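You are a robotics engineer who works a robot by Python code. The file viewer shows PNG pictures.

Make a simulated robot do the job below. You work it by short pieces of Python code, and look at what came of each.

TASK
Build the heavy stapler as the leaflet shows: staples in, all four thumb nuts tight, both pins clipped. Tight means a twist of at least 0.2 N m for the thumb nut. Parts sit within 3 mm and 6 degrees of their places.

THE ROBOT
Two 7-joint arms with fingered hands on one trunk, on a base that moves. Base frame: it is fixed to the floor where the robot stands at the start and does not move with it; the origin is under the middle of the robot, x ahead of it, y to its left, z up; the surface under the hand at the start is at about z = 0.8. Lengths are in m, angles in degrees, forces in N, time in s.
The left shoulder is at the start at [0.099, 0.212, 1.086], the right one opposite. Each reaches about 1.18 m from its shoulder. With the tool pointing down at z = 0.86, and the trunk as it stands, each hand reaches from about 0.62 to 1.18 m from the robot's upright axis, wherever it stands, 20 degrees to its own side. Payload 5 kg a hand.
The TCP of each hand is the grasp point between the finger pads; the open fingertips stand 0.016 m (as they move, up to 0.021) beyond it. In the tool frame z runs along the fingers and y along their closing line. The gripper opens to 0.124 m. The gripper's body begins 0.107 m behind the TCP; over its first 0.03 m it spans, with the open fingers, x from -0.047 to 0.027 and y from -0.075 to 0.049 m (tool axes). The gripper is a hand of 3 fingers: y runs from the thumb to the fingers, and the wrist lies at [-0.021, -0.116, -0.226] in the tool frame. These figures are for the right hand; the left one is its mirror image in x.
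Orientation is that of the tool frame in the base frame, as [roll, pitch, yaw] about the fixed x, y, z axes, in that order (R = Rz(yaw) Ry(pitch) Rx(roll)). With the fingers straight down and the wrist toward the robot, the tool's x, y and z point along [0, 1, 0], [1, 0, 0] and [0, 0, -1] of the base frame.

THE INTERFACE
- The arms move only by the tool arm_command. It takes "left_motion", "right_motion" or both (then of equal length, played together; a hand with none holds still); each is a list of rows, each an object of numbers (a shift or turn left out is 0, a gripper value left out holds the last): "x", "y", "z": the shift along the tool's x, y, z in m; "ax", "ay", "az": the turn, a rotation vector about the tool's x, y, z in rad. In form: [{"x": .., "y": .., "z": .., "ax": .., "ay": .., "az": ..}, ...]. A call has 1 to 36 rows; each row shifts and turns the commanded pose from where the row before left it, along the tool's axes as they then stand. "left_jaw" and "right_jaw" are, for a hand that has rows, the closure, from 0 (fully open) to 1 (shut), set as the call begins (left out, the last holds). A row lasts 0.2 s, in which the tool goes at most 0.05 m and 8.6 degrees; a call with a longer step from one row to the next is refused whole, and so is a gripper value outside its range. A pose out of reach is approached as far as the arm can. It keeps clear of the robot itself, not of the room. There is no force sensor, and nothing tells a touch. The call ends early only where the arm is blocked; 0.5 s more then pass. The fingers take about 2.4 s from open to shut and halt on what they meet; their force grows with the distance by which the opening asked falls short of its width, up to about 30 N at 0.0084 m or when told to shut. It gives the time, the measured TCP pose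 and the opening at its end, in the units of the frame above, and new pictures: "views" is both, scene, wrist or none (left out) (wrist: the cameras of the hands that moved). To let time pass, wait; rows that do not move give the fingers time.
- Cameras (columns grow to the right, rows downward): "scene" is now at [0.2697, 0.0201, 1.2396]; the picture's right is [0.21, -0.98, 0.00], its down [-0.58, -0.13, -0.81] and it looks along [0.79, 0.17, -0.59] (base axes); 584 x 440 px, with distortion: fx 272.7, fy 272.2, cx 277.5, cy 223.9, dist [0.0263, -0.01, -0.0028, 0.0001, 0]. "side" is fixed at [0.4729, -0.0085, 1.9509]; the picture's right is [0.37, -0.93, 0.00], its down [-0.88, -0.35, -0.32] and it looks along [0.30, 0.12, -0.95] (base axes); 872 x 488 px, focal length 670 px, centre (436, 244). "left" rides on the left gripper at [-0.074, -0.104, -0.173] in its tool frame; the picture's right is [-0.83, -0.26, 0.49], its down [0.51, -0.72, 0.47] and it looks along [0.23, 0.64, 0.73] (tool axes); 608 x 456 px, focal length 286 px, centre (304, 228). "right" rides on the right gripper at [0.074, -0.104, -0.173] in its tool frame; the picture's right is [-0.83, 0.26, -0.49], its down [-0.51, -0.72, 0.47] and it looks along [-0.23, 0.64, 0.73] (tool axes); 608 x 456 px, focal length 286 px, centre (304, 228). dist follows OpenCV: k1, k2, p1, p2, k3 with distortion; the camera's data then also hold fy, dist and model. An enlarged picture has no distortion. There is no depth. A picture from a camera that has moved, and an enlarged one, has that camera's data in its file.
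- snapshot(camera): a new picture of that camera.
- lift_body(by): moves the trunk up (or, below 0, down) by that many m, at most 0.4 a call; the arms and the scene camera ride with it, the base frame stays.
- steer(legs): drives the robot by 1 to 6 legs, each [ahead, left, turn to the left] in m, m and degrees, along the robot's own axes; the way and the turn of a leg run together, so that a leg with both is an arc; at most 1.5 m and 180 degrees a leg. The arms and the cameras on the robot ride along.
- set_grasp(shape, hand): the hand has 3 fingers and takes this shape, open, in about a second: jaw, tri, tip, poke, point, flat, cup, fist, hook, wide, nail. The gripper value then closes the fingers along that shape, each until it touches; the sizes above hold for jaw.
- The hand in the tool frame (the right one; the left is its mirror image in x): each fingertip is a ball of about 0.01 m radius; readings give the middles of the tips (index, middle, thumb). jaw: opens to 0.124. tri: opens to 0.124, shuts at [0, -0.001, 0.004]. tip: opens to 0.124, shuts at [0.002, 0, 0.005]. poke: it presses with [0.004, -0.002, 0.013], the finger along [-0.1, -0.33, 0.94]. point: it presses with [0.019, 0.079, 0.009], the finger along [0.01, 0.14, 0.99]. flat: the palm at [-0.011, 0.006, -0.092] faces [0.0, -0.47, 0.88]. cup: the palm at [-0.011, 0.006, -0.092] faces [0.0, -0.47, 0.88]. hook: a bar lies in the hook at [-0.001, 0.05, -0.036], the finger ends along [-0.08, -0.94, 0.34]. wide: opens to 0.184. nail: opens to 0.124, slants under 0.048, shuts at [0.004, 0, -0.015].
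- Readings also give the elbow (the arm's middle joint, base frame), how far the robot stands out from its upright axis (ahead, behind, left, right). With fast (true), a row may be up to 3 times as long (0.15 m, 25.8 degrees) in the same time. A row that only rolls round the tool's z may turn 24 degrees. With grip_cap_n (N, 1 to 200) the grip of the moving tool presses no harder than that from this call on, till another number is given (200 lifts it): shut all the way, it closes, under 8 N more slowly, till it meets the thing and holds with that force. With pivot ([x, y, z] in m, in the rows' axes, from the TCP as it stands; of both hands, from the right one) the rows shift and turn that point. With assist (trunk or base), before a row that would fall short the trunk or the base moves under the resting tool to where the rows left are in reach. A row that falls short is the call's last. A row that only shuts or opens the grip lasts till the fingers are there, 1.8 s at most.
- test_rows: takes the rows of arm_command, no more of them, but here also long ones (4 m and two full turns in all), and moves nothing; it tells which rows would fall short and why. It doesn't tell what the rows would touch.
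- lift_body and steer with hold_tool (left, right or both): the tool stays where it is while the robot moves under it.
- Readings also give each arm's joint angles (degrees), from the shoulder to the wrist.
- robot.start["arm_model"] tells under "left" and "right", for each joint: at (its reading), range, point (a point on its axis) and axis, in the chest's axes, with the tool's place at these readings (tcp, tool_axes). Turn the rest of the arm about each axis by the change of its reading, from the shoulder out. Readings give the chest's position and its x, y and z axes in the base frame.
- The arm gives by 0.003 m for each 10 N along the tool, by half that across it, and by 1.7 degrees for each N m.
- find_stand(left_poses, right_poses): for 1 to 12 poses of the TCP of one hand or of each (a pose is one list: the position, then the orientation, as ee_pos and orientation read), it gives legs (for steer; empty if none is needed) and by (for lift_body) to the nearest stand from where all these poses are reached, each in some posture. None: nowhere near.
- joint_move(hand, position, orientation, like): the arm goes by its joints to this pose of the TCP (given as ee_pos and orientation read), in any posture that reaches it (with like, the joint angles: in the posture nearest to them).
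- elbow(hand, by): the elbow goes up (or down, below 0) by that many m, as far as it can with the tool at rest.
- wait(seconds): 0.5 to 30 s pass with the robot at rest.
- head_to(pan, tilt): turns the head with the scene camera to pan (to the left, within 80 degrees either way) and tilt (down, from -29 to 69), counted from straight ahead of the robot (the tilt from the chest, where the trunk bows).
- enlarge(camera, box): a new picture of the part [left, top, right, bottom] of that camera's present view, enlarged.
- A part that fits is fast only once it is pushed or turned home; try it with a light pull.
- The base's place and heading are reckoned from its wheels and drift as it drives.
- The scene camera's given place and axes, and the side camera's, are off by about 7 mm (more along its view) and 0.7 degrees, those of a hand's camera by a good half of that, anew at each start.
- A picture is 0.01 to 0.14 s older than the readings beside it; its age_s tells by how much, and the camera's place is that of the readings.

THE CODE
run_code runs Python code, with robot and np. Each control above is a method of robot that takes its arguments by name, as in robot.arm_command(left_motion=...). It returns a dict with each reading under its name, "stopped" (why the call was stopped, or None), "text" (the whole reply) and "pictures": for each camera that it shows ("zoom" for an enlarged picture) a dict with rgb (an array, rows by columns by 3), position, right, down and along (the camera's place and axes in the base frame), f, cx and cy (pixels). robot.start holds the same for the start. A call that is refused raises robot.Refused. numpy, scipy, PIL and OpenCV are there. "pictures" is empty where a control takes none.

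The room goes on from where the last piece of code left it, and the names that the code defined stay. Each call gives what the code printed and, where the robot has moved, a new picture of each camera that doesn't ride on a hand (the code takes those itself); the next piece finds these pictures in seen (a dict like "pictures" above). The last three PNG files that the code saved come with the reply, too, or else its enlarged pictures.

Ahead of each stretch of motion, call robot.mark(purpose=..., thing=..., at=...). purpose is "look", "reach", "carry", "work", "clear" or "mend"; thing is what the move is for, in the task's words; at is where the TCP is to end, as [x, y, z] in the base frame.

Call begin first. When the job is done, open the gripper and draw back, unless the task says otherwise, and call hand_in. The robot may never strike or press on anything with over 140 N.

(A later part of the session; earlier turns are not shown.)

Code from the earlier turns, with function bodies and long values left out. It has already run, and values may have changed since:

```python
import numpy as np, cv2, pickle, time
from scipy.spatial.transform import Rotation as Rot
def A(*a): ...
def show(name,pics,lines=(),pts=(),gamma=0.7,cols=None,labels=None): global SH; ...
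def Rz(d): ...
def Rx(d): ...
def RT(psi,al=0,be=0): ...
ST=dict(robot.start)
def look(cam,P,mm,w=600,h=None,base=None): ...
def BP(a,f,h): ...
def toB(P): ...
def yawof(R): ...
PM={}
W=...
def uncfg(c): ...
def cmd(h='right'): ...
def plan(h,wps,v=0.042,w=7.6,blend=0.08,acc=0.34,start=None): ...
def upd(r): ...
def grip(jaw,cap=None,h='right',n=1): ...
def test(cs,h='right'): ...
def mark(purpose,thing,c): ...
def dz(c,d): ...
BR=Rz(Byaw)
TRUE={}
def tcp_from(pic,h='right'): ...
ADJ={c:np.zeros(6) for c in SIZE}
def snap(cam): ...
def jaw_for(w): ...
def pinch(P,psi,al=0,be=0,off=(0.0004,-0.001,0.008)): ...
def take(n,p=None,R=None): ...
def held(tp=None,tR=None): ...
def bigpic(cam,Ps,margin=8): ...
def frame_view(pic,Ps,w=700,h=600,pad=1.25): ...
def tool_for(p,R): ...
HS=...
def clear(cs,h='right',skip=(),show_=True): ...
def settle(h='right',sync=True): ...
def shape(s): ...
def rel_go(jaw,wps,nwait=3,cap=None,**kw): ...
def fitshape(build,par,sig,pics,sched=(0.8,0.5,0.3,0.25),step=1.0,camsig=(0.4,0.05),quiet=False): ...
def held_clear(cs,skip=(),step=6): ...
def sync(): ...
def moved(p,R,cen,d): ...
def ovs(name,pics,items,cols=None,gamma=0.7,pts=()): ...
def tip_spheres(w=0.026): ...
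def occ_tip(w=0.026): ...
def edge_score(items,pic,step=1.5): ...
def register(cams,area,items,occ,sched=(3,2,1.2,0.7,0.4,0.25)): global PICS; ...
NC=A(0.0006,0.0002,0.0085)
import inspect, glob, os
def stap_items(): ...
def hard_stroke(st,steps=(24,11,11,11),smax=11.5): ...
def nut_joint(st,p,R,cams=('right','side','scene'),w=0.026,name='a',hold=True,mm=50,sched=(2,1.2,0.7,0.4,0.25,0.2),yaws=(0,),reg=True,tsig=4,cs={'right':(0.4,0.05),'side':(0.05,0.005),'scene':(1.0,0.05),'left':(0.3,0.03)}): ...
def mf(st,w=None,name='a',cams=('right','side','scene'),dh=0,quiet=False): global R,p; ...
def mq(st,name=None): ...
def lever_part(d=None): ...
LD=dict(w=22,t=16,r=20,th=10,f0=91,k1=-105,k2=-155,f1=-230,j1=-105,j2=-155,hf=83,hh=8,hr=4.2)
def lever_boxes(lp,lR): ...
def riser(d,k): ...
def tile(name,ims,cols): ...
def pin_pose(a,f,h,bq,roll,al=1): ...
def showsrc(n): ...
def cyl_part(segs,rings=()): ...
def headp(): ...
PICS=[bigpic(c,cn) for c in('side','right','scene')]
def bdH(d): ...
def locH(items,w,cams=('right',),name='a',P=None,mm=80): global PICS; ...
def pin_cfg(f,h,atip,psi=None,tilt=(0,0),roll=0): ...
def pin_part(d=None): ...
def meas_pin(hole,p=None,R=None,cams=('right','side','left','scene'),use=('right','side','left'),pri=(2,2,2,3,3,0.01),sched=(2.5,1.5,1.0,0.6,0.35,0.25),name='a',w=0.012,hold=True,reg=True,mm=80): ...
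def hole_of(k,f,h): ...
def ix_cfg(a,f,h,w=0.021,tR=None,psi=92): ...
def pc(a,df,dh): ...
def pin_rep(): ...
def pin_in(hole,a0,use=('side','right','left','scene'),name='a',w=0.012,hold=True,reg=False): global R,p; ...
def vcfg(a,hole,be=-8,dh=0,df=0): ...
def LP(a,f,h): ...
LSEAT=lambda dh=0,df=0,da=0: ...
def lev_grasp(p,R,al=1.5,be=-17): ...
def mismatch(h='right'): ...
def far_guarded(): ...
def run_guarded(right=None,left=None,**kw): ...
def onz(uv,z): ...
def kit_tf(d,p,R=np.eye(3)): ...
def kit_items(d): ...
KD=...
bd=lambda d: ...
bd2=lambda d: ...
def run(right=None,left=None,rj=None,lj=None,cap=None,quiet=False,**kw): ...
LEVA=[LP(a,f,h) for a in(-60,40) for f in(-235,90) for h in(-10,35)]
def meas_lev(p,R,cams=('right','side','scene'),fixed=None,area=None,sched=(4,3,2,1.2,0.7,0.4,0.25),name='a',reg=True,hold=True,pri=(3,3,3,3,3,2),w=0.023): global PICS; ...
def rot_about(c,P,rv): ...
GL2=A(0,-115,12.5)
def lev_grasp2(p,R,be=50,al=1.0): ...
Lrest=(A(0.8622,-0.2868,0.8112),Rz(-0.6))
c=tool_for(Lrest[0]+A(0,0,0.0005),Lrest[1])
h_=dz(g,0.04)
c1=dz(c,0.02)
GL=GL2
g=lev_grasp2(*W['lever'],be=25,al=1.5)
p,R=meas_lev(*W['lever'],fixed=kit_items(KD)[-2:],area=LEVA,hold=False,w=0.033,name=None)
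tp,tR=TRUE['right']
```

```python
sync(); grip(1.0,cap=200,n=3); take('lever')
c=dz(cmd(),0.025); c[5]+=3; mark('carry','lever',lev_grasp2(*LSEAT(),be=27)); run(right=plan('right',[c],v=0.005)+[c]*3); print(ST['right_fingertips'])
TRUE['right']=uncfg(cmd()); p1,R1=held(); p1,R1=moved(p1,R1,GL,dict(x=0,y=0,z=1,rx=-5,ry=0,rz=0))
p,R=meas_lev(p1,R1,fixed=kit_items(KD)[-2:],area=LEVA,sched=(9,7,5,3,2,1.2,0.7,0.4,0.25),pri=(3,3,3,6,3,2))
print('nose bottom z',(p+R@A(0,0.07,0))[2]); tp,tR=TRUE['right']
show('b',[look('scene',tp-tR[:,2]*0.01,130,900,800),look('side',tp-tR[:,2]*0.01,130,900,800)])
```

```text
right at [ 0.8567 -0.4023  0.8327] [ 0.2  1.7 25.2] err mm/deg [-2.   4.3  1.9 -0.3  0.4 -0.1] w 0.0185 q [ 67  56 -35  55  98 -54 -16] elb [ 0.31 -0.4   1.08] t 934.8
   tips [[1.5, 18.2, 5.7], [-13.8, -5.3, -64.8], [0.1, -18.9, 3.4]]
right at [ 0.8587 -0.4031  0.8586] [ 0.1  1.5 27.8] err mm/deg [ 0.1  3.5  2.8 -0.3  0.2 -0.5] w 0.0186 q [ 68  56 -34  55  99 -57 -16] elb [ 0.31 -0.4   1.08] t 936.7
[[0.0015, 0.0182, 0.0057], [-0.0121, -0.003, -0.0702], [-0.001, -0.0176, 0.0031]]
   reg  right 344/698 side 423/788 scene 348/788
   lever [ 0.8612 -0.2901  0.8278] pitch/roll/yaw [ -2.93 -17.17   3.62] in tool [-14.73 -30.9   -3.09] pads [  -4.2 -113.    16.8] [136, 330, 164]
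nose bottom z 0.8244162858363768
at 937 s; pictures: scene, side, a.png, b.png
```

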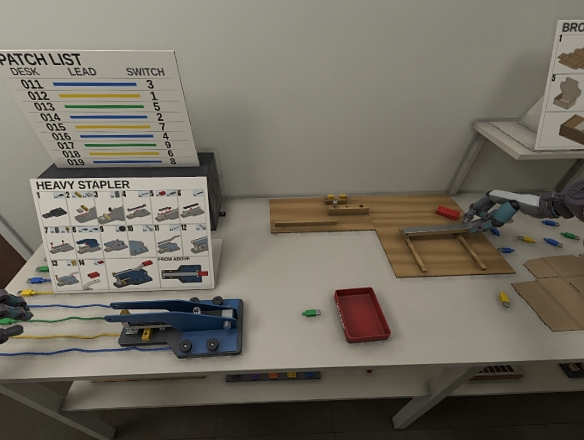

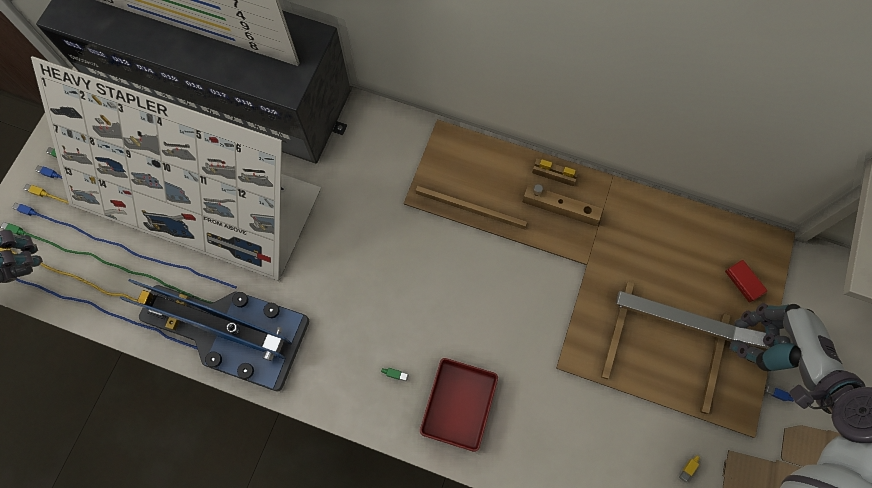

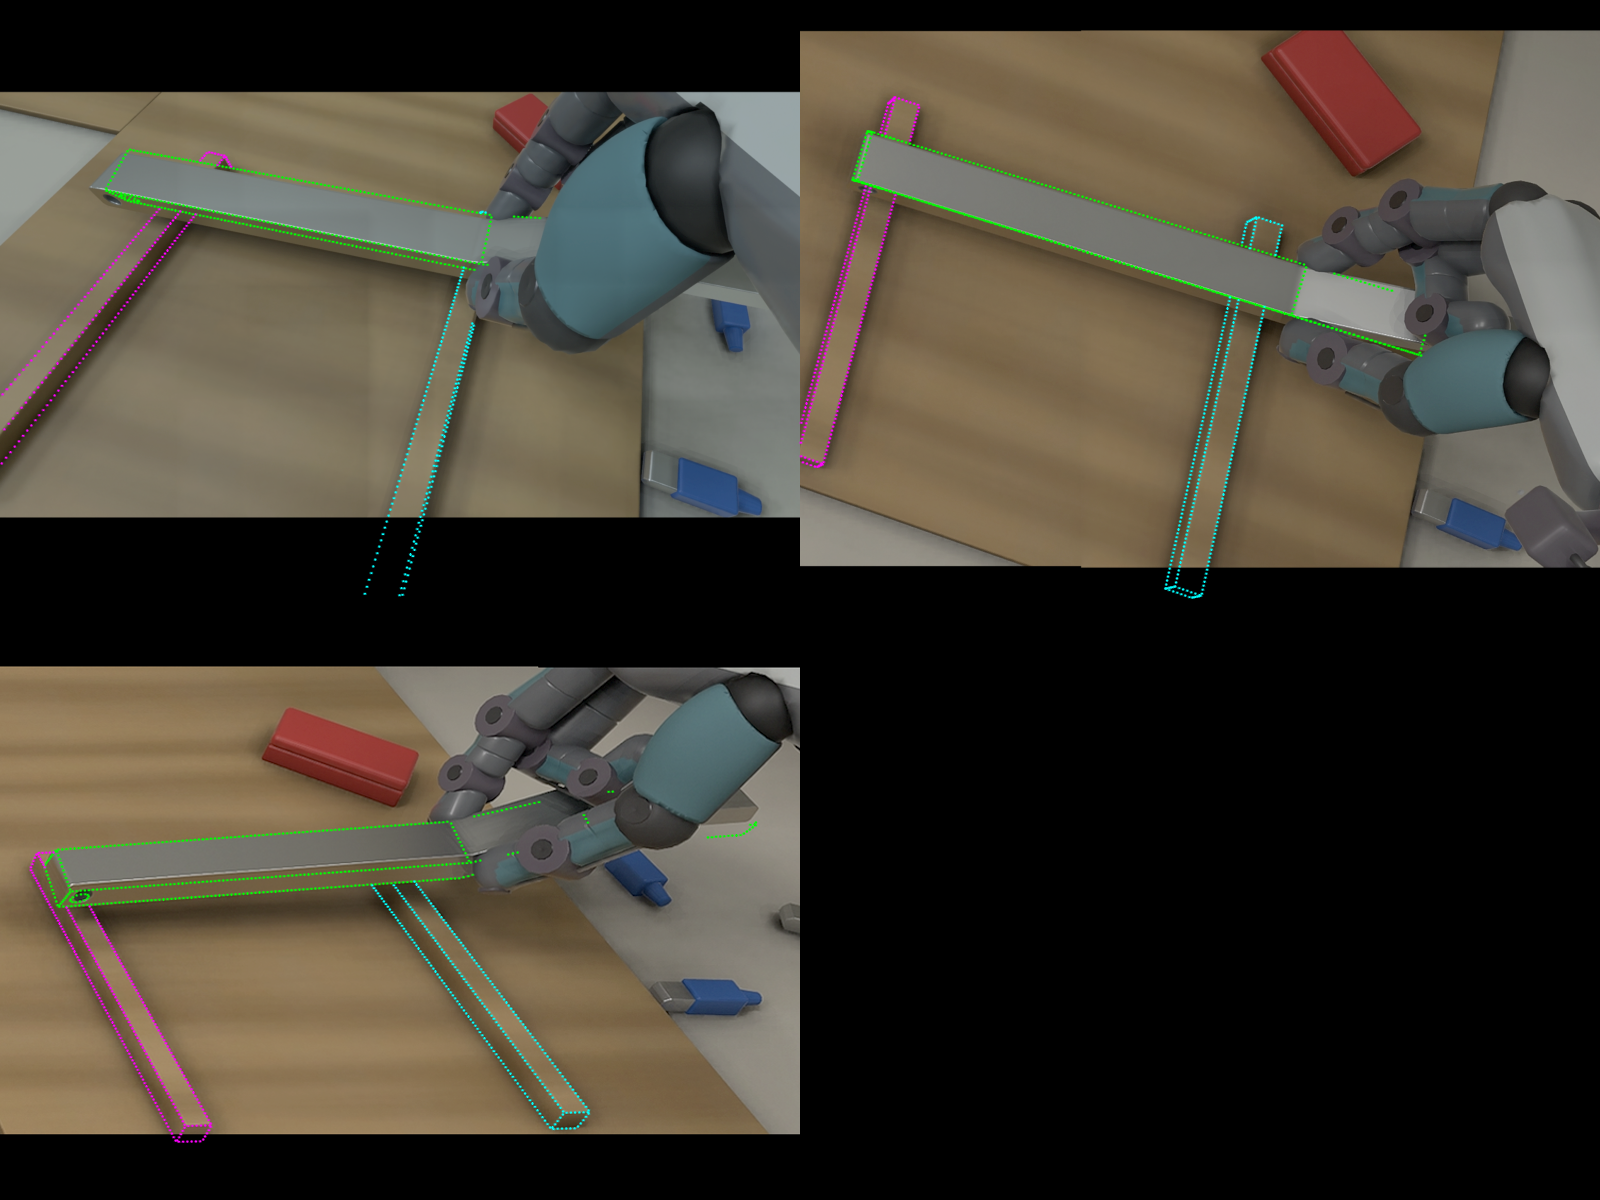

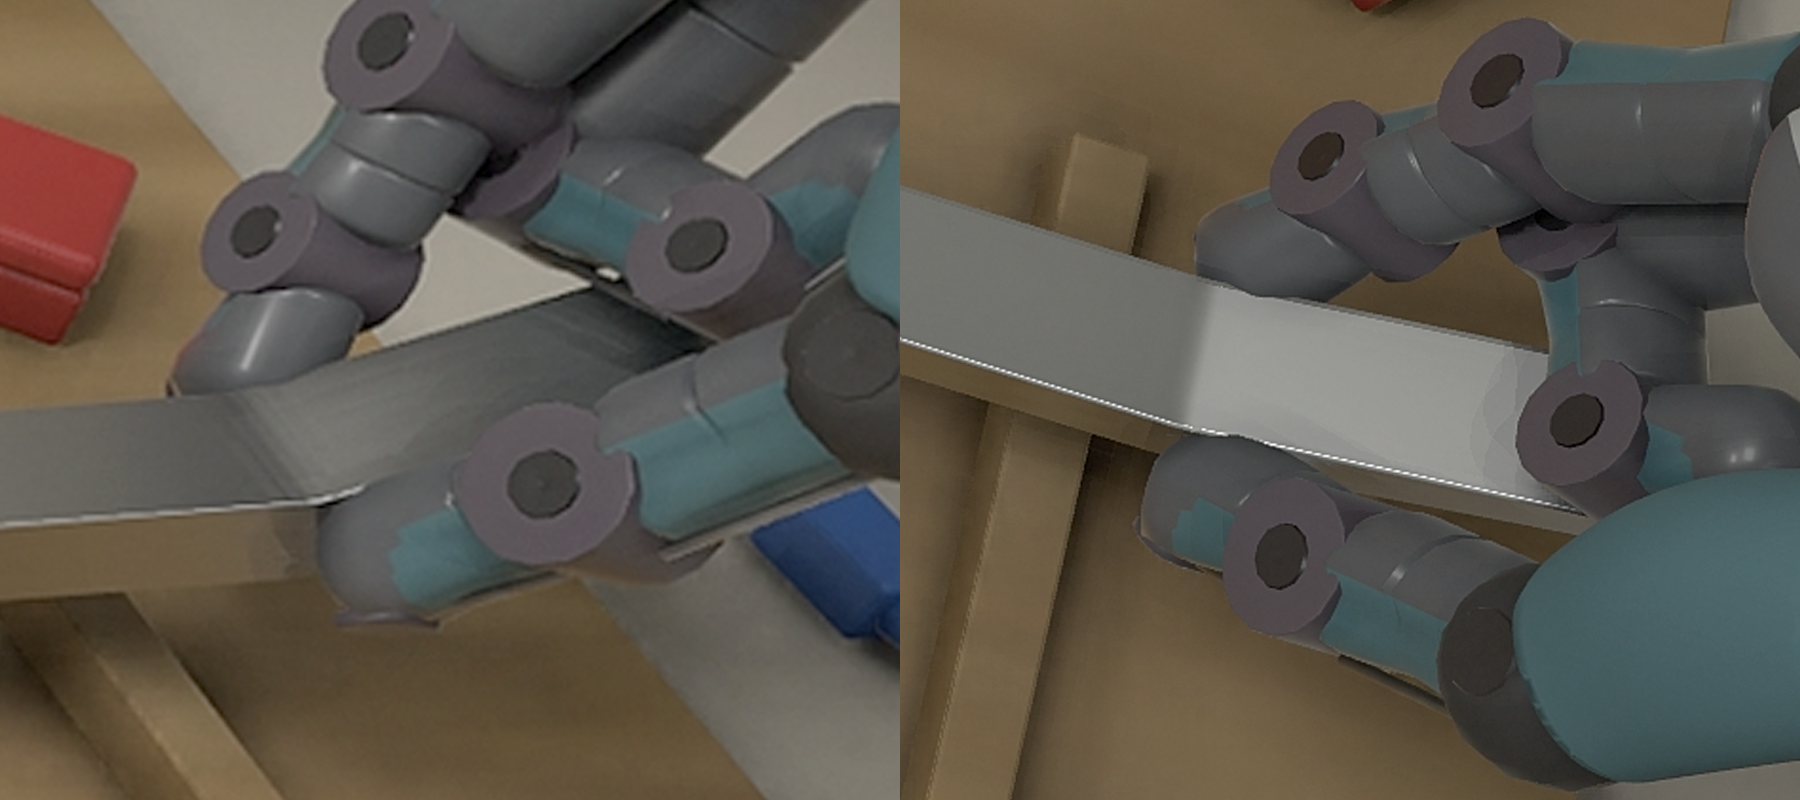

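```python
def meas_lev(p,R,cams=('right','side','scene'),fixed=None,area=None,sched=(3,2,1.2,0.7,0.4,0.25),name='a',reg=True,hold=True,pri=(1.5,1.5,1.5,2,0.7,1),w=0.023,starts=((0,0),)):
    global PICS
    if reg: register(cams,area,fixed,lambda:occ_tip(w))
    else: PICS=[bigpic(c,area) for c in cams]
    cs={'right':(0.5,0.08),'side':(0.05,0.005),'scene':(0.5,0.05),'left':(0.3,0.03)}; a0=[q.adj.copy() for q in PICS]; best=None
    for rx,rz in starts:
        for q,a in zip(PICS,a0): q.adj=a.copy()
        p1,R1=moved(p,R,GL,dict(x=0,y=0,z=0,rx=rx,ry=0,rz=rz))
        bd=lambda d:[(PM['lever'],*moved(p1,R1,GL,d))]+fixed
        o,ad=fitshape(bd,dict(x=0.,y=0.,z=0.,rx=0.,ry=0.,rz=0.),dict(zip(('x','y','z','rx','ry','rz'),pri)),PICS,sched=sched,step=1.0,camsig=[cs[c] for c in cams],quiet=True)
        for q,a in zip(PICS,ad): q.adj=a
        it=bd(o); sc=[int(edge_score(it[:1],q)[0]) for q in PICS]
        if best is None or sum(sc)>sum(best[0]): best=(sc,it,ad)
    sc,it,ad=best
    for q,a,c in zip(PICS,ad,cams):
        q.adj=a
        if c=='right': ADJ['right']=a.copy(); TRUE['right']=tcp_from(q)
    p,R=it[0][1:]; W['lever']=(p,R)
    if hold: take('lever',p,R)
    tp,tR=TRUE['right']
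    print('   lever',np.round(p,4),'pitch/roll/yaw',np.round(Rot.from_matrix(R).as_euler('xyz',degrees=True),2),'in tool',np.round(Rot.from_matrix(tR.T@R@RT(0,0,0)).as_euler('xyz',degrees=True),2),'pads',np.round((tp+tR@NC-p)@R*1e3,1),sc)
    if name: ovs(name,[frame_view(q,area,800,600,1.0) for q in PICS],it,cols=2)
    return p,R
tp,tR=uncfg(cmd()); R1=Rz(0.5)@Rx(-4); p1=tp+tR@NC-R1@A(0,-115,12)*1e-3
p,R=meas_lev(p1,R1,fixed=kit_items(KD)[-2:],area=LEVA,starts=[(a,b) for a in(-3,0,3) for b in(0,2)])
print('nose bottom z',(p+R@A(0,0.07,0))[2])
```

```text
reg  right 341/698 side 417/788 scene 350/788
   lever [ 0.855  -0.2886  0.8307] pitch/roll/yaw [-3.01 -1.17  2.74] in tool [  1.33 -31.06  -2.99] pads [  -0.9 -114.6   11.8] [407, 467, 307]
nose bottom z 0.8270638546377492
at 937 s; pictures: a.png
```

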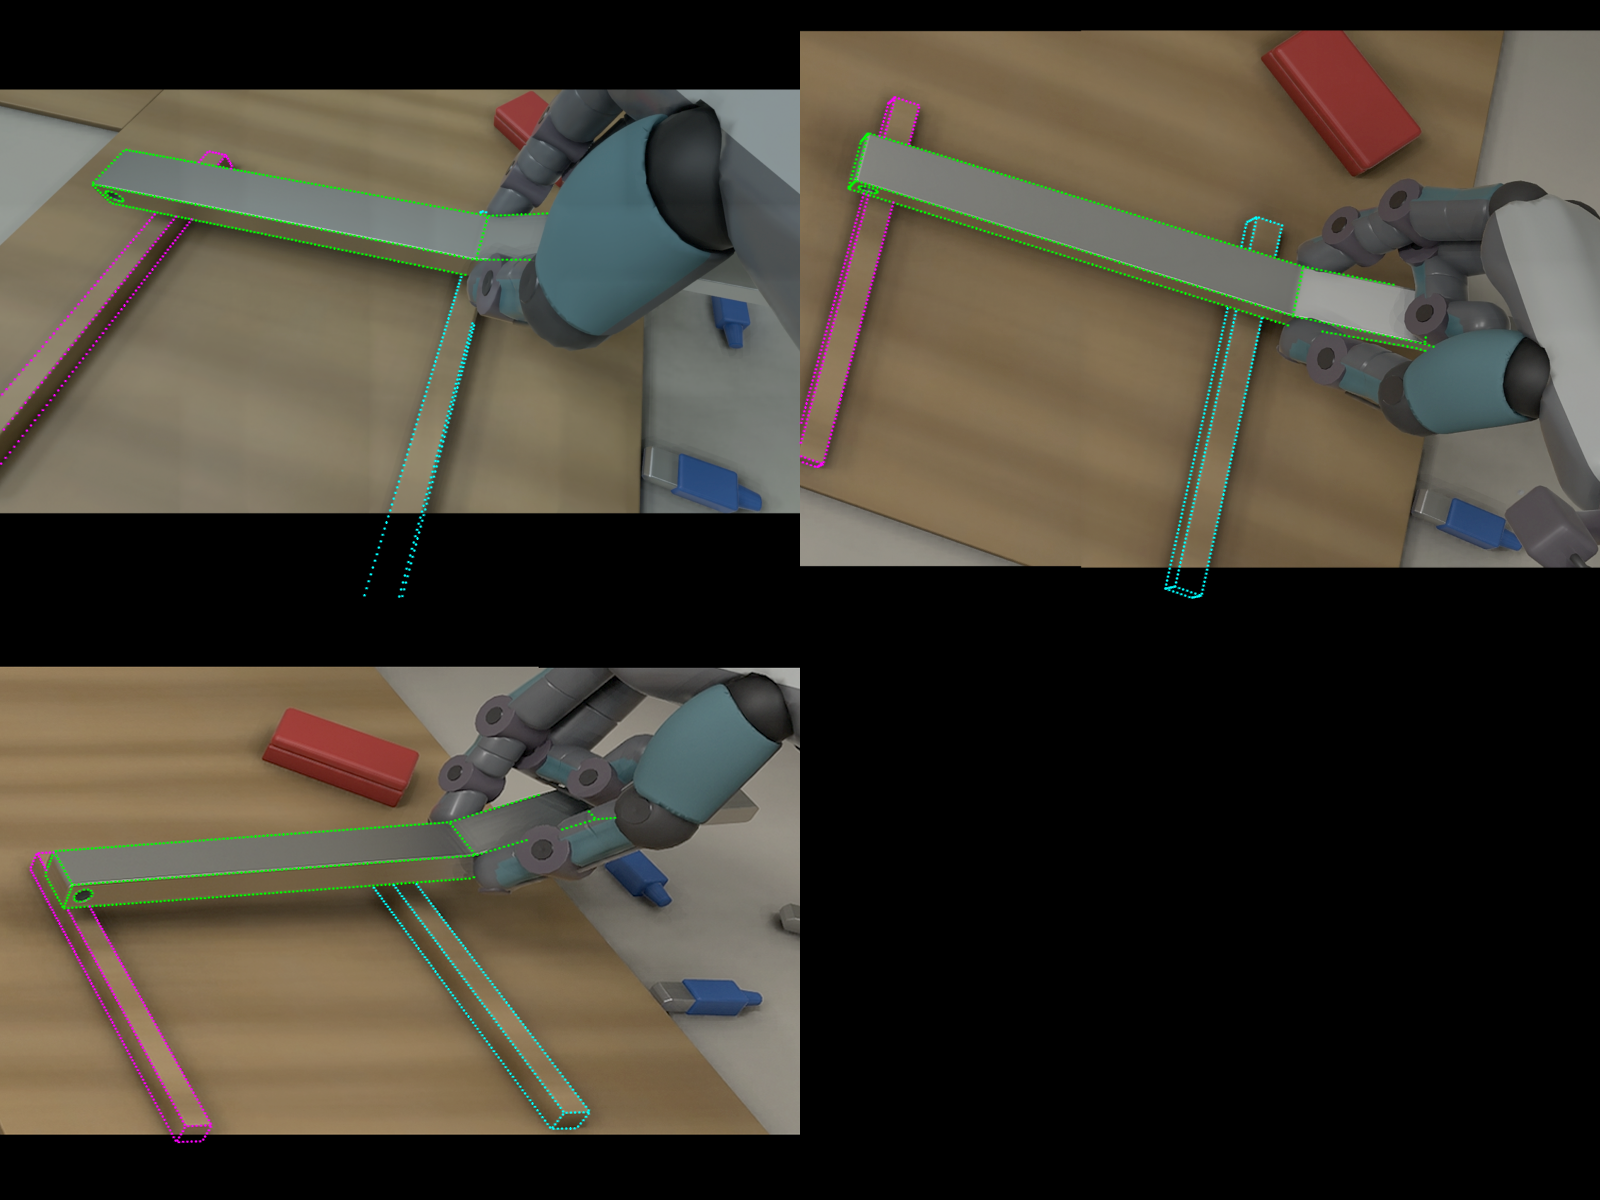

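```python
r=upd(robot.wait(seconds=1.5)); print(ST['right_fingertips'],ST['t'])
p,R=meas_lev(p,R,fixed=kit_items(KD)[-2:],area=LEVA,name=None,starts=((0,0),(-1.5,0)))
print('nose bottom z',(p+R@A(0,0.07,0))[2])
sync()
cs_=tool_for(*LSEAT(dh=35)); print(cs_)
c1=tool_for(p+A(0,0.01,0.05),Rz(2.7)); c2=tool_for(A(0.78,-0.08,0.945),Rz(2.7)); c3=tool_for(*LSEAT(dh=55,df=-60,da=25))
cs=plan('right',[c1,c2,c3,cs_],v=[0.015,0.035,0.035,0.018],blend=[0.025,0.08,0.035]); print(len(cs)); clear(cs,skip=('lever',)); held_clear(cs,skip=('lever',)); test(cs)
```

```text
[[0.0015, 0.0182, 0.0057], [-0.0131, -0.002, -0.0705], [0.0, -0.0177, 0.0032]] 938.2
   reg  right 339/699 side 415/788 scene 357/788
   lever [ 0.8566 -0.2883  0.8305] pitch/roll/yaw [-3.34 -0.78  1.85] in tool [  1.37 -31.25  -2.06] pads [  -1.2 -115.    12.1] [405, 469, 310]
nose bottom z 0.8263978025495726
[ 0.5587  0.3467  0.9349  0.9599  0.2987 31.2769]
30
   clear {'table': (0.079, 'elbow', 29), 'magazine': (0.035, 'tip', 29), 'frameFseat': (0.017, 'tip', 29), 'riserR': (0.032, 'tip', 0), 'frameNseat': (0.016, 'tip', 29)} q [ 63  24 -62 133  18 -86  88] ikerr 0.0
   held clear {'leaflet': (0.089, 19), 'table': (0.039, 0), 'magazine': (0.036, 29), 'frameFseat': (0.015, 29), 'riserF': (0.023, 0), 'riserR': (0.032, 0), 'frameNseat': (0.015, 29)}
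30 rows: every row is in reach
right fingertips at the last pose, as now bent (base frame): [[0.569, 0.355, 0.938], [0.549, 0.302, 0.995], [0.533, 0.351, 0.938]]
at 938 s; pictures: scene, side, 7400_zoom.png, 7402_zoom.png, 7403_zoom.png
```

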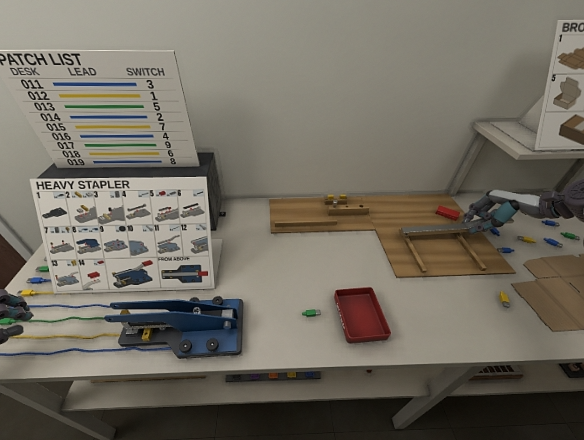

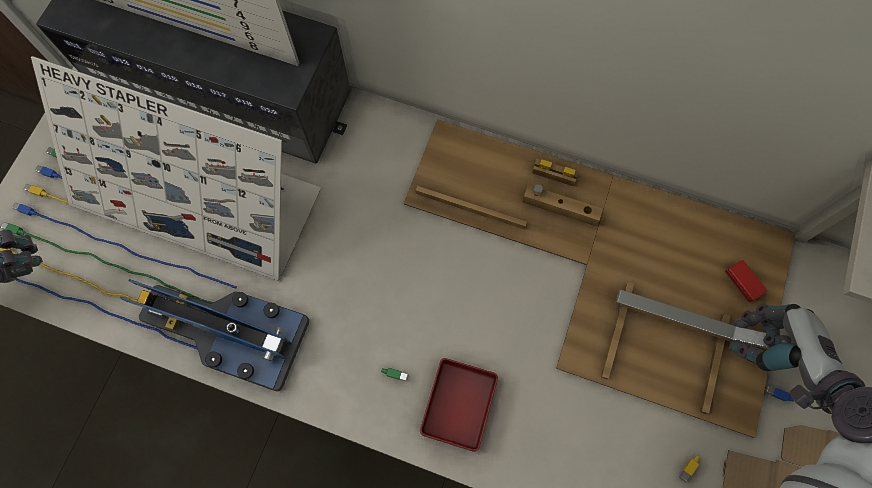

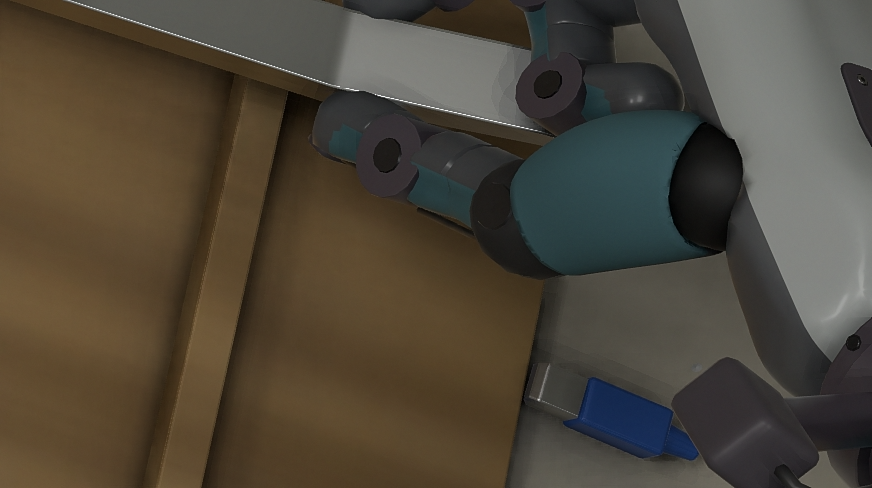

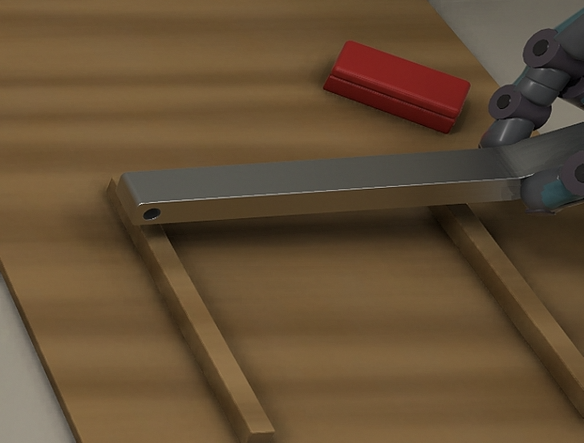

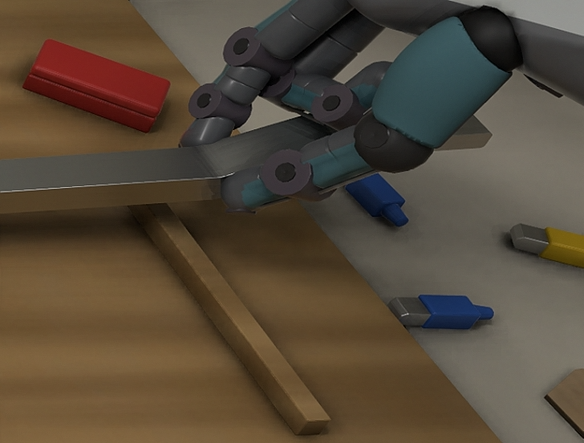

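```python
cs_=tool_for(*LSEAT(dh=42)); c3=tool_for(*LSEAT(dh=60,df=-60,da=25))
cs=plan('right',[c1,c2,c3,cs_],v=[0.015,0.032,0.032,0.016],blend=[0.025,0.08,0.035])+[cs_]
mark('carry','lever',tool_for(*LSEAT())); run(right=cs); print(ST['right_fingertips'])
TRUE['right']=uncfg(cmd())
AREAL=[BP(a,f,h) for a in(-65,65) for f in(-185,100) for h in(0,130)]
p1,R1=held(); occ_tip(0.023)
ovs('b',[frame_view(bigpic(c,AREAL),AREAL,800,600,1.0) for c in('right','side','scene','left')],[(PM['lever'],p1,R1)]+stap_items(),cols=2)
```

```text
right at [0.5566 0.3491 0.9438] [ 1.1  0.8 31.6] err mm/deg [-2.   2.3  1.9  0.1  0.5  0.4] w 0.0185 q [ 63  24 -62 133  18 -86  88] elb [ 0.39 -0.18  0.92] t 945.6
[[0.0015, 0.0182, 0.0057], [-0.0131, -0.002, -0.0705], [0.0, -0.0177, 0.0032]]
at 946 s; pictures: scene, side, b.png
```

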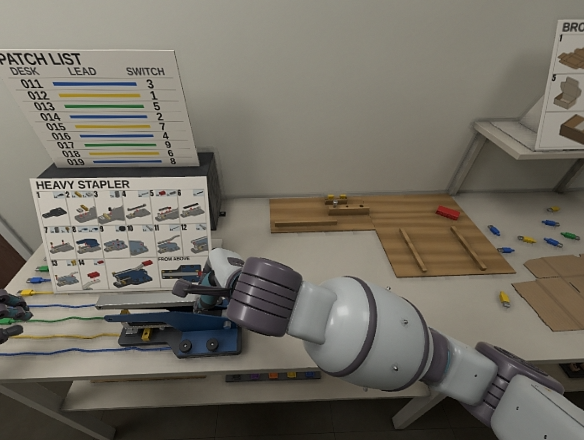

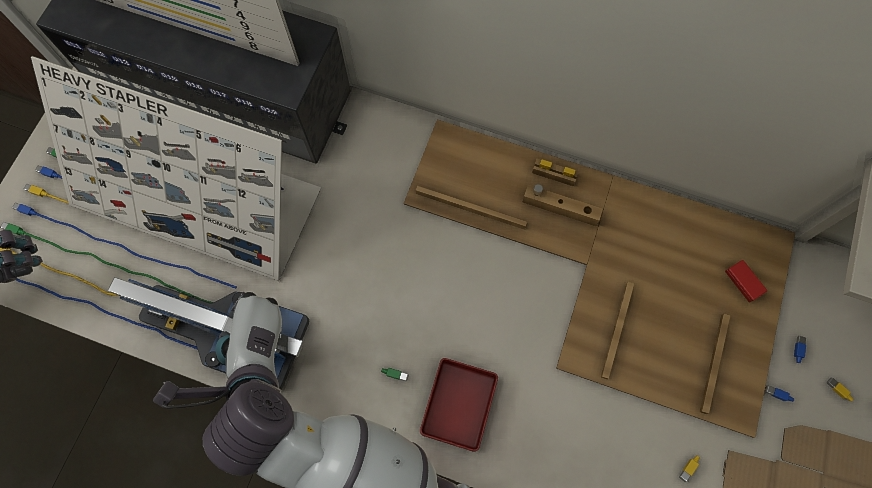

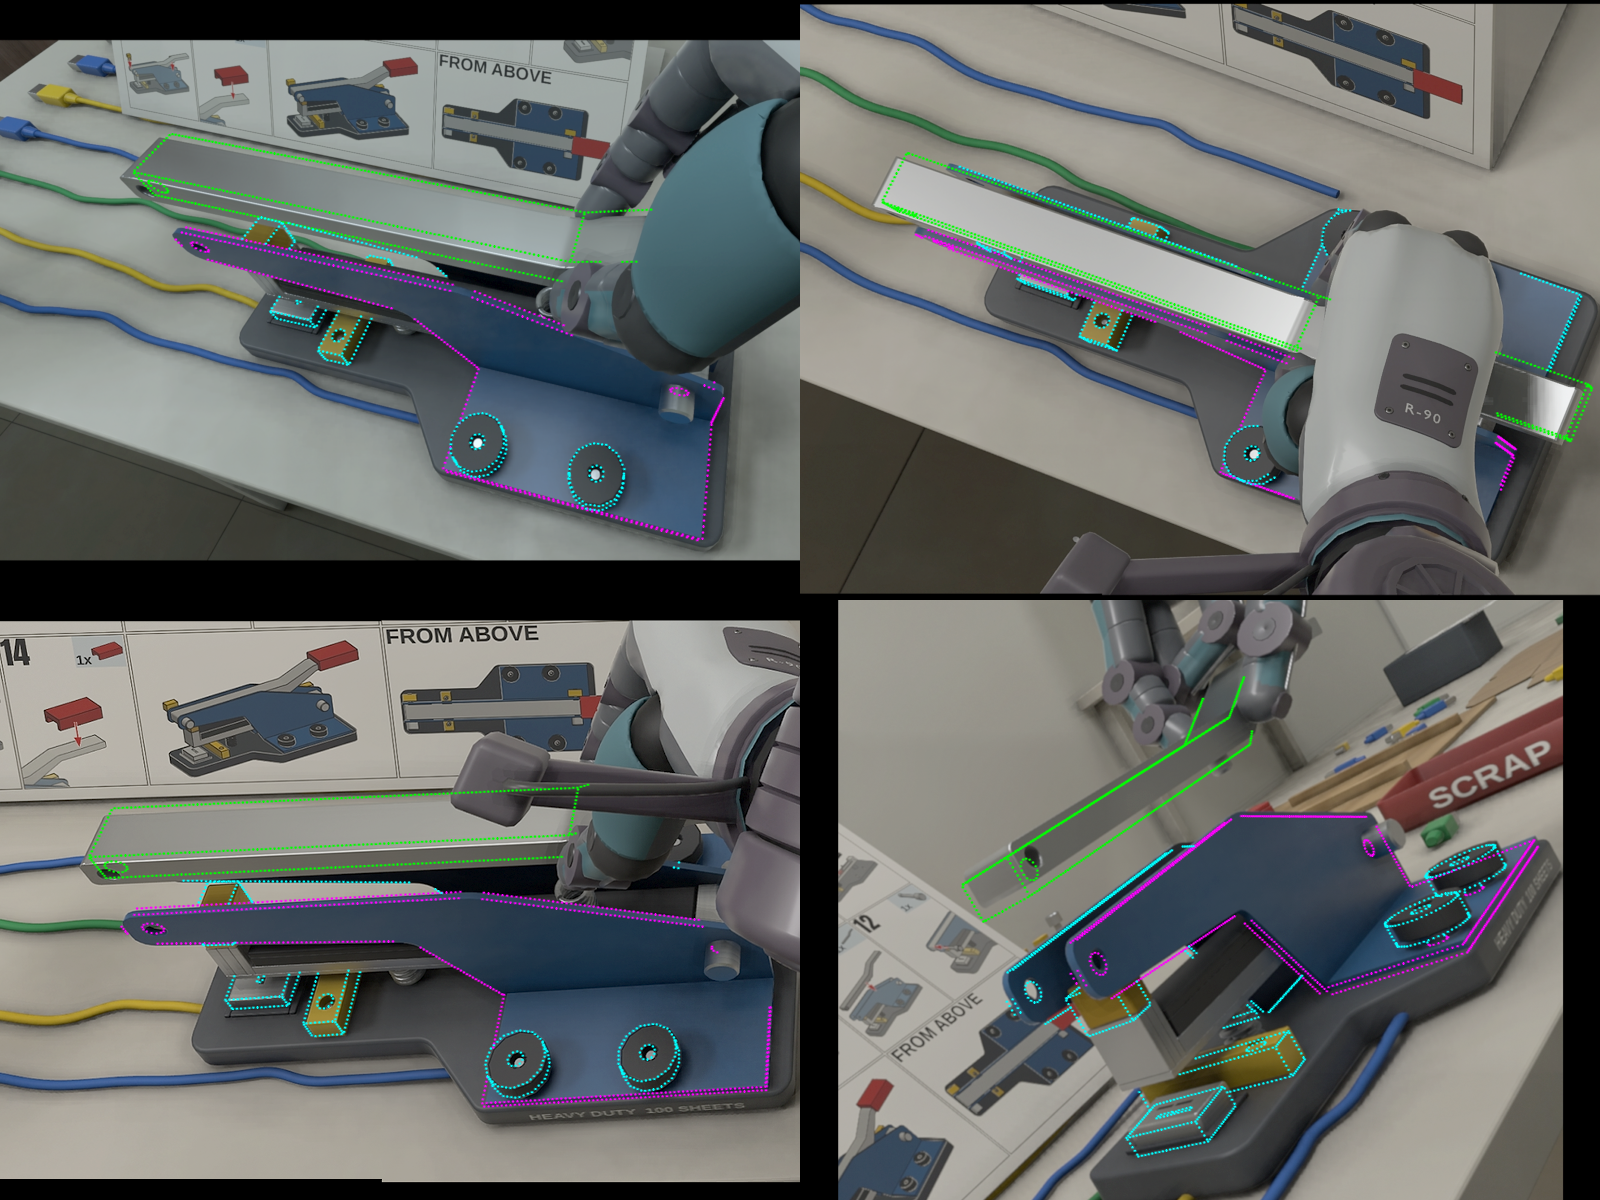

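```python
CAM4=('right','side','scene','left')
def lev_rep(p,R):
    e=Rot.from_matrix(BR.T@R).as_euler('xyz',degrees=True)
    print('   hole',np.round(toB(p+R@A(0,LD['hf'],LD['hh'])*1e-3),2),'bottom@-58',np.round(toB(p+R@A(0,-58,0)*1e-3),2),'bottom@peg',np.round(toB(p+R@A(0,-93.4,0)*1e-3),2),'pitch/roll/yaw',np.round(e,2))
p,R=meas_lev(p1+A(-0.001,0.003,0.001),R1,cams=CAM4,fixed=stap_items(),area=AREAL,starts=[(0,0),(0.7,0),(0,1),(0.7,1)],pri=(3,3,3,2,2,1.5),sched=(4,3,2,1.2,0.7,0.4,0.25)); lev_rep(p,R); settle(sync=False)
Pg=p+R@A(0,-93.4,-3)*1e-3
show('b',[look('left',Pg,50,700),look('left',p+R@A(0,84,8)*1e-3,50,700)],lines=[[p+R@A(0,-93.4,0)*1e-3,p+R@A(0,-93.4,-8)*1e-3]])
```

```text
reg  right 796/1505 side 792/1370 scene 882/1473 left 768/1618
   lever [0.5508 0.4681 0.9249] pitch/roll/yaw [ 0.15 -0.08  2.62] in tool [  1.46 -31.4   -1.92] pads [  -1.1 -114.8   12. ] [382, 234, 331, 147]
   hole [ -3.54  84.79 122.41] bottom@-58 [ -3.78 -53.4  113.96] bottom@peg [ -3.84 -88.8  113.86] pitch/roll/yaw [ 0.15 -0.08 -0.1 ]
   true right [0.5547 0.3484 0.9435] [ 0.98  0.53 31.58] true-cmd [-3.95  1.66  1.6   0.02  0.23  0.3 ]
at 946 s; pictures: a.png, b.png
```

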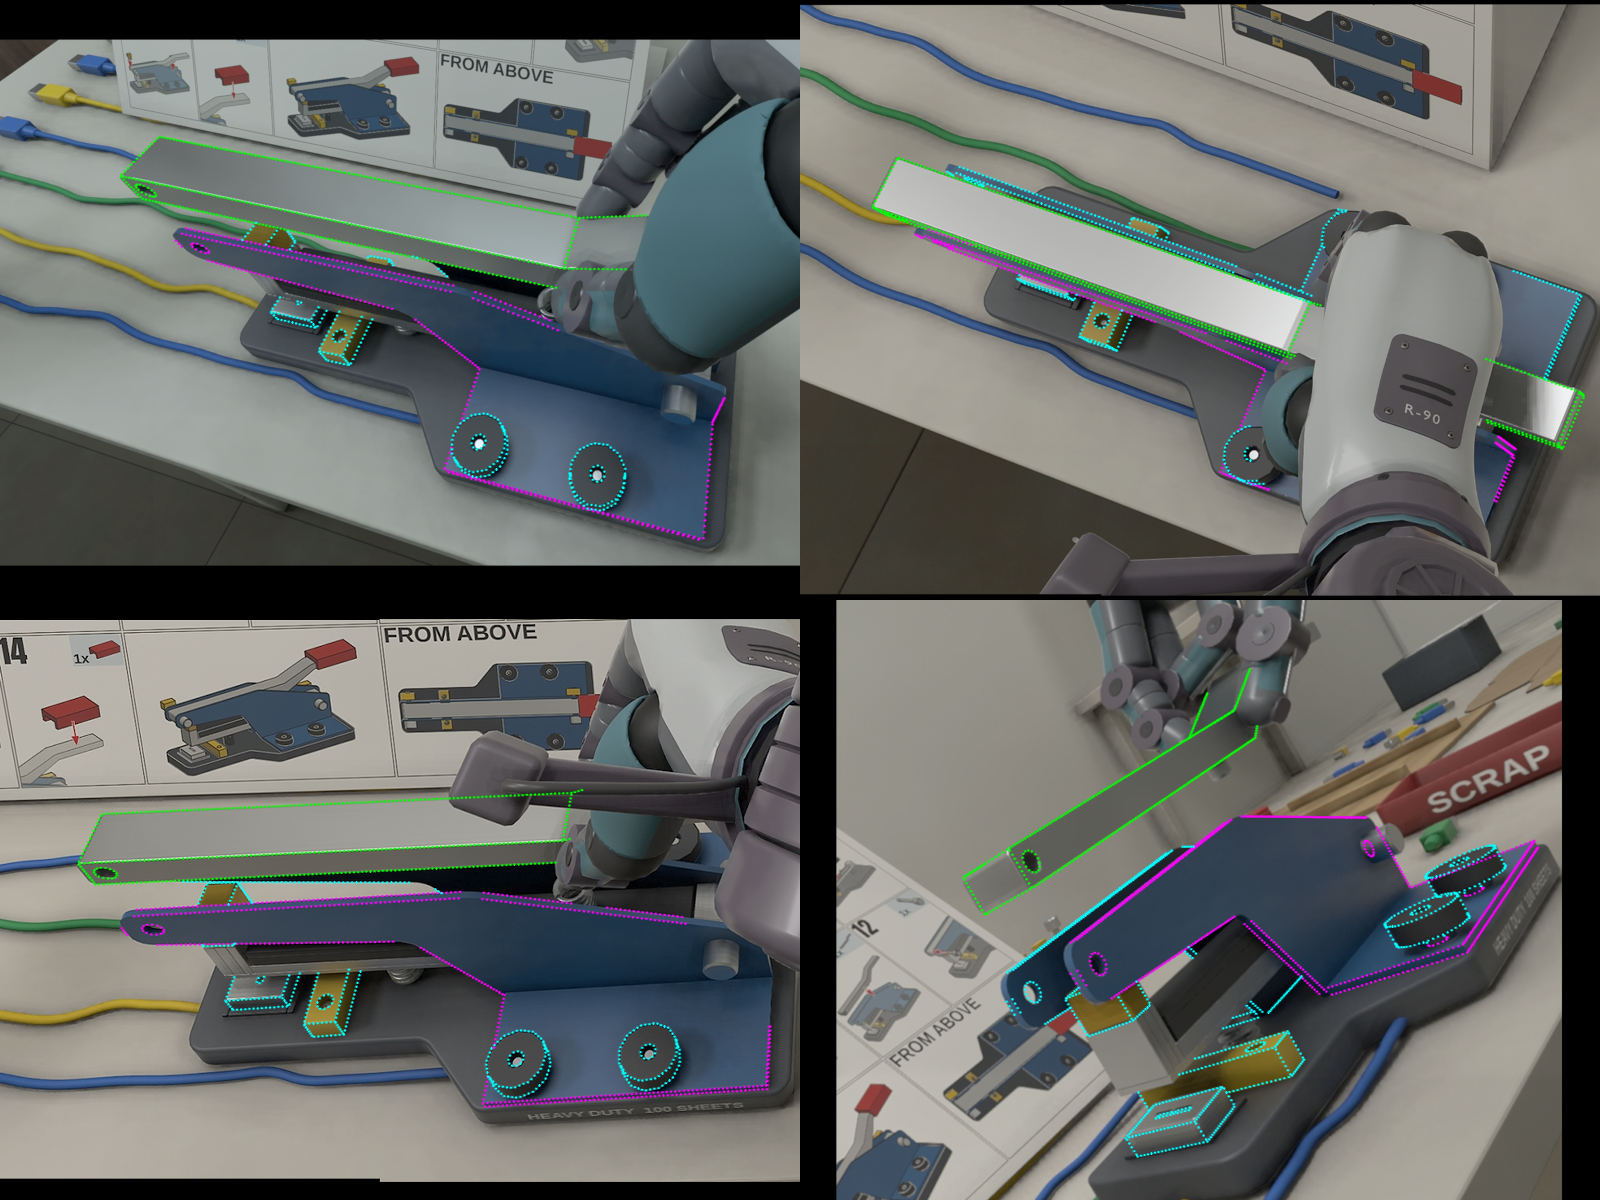

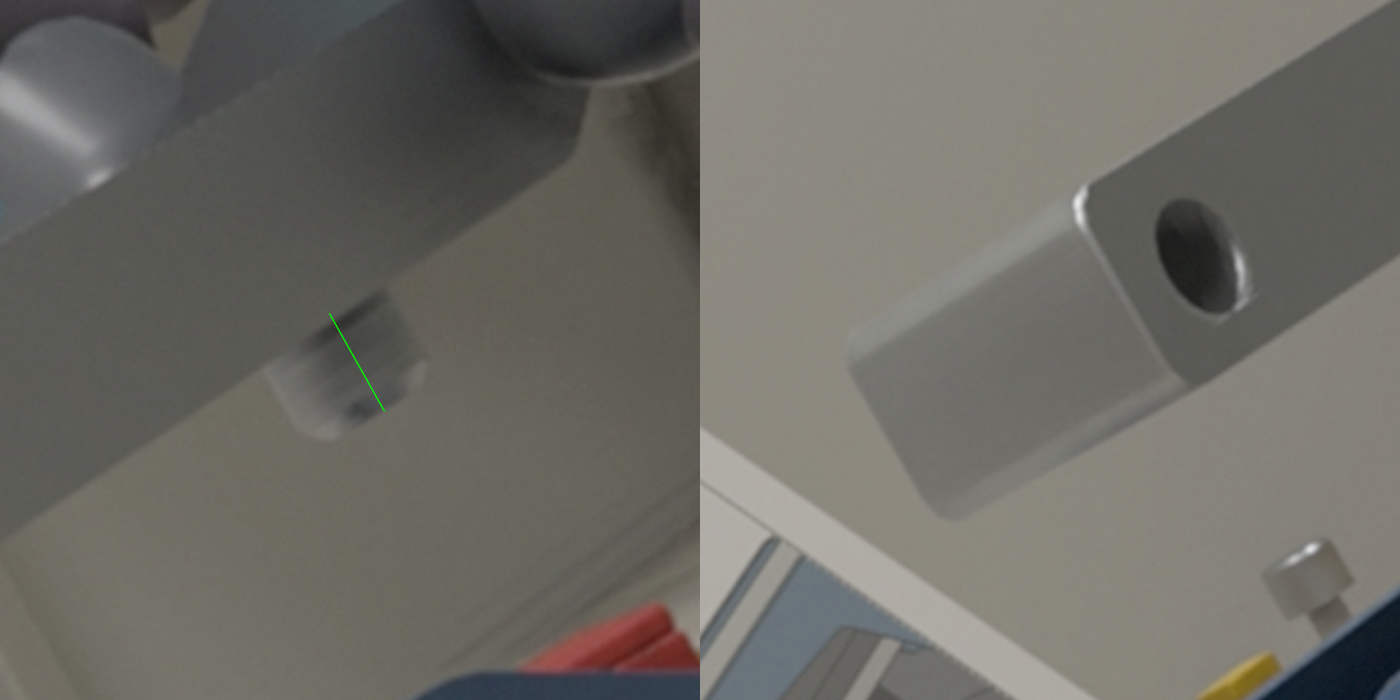

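```python
sync()
def LS(dh=0,df=0,da=0,pitch=0):
    R_=BR@Rz(-0.07)@Rx(pitch); return BP(0.3+da,-90.4+df,70.1+dh)-R_@A(0,-93.4,0)*1e-3,R_
c=tool_for(*LS(dh=23.5)); run(right=plan('right',[c],v=0.005)+[c]*2)
TRUE['right']=uncfg(cmd())
p,R=meas_lev(*held(),cams=CAM4,fixed=stap_items(),area=AREAL,pri=(2,2,2,1,1,1)); lev_rep(p,R); settle(sync=False)
show('b',[snap('left').around(BP(0,40,85),130,900,800),look('left',BP(0,83,85),60,800)])
```

```text
right at [0.5602 0.3486 0.923 ] [ 1.1  0.8 31.2] err mm/deg [ 1.2  1.6 -0.4  0.1  0.3 -0.2] w 0.0181 q [ 61  25 -62 132  17 -84  87] elb [ 0.38 -0.19  0.91] t 947.1
   reg  right 775/1504 side 716/1417 scene 794/1448 left 710/1617
   lever [0.5561 0.4674 0.904 ] pitch/roll/yaw [-0.13  0.53  2.11] in tool [  1.68 -31.31  -1.27] pads [  -1.4 -115.2   12. ] [401, 241, 364, 229]
   hole [  2.5   83.85 101.1 ] bottom@-58 [  0.94 -54.37  93.31] bottom@peg [  0.56 -89.77  93.39] pitch/roll/yaw [-0.13  0.53 -0.62]
   true right [0.5589 0.3474 0.9233] [ 1.03  0.49 31.19] true-cmd [-0.08  0.33 -0.07  0.01  0.03 -0.24]
at 947 s; pictures: scene, side, a.png, b.png
```

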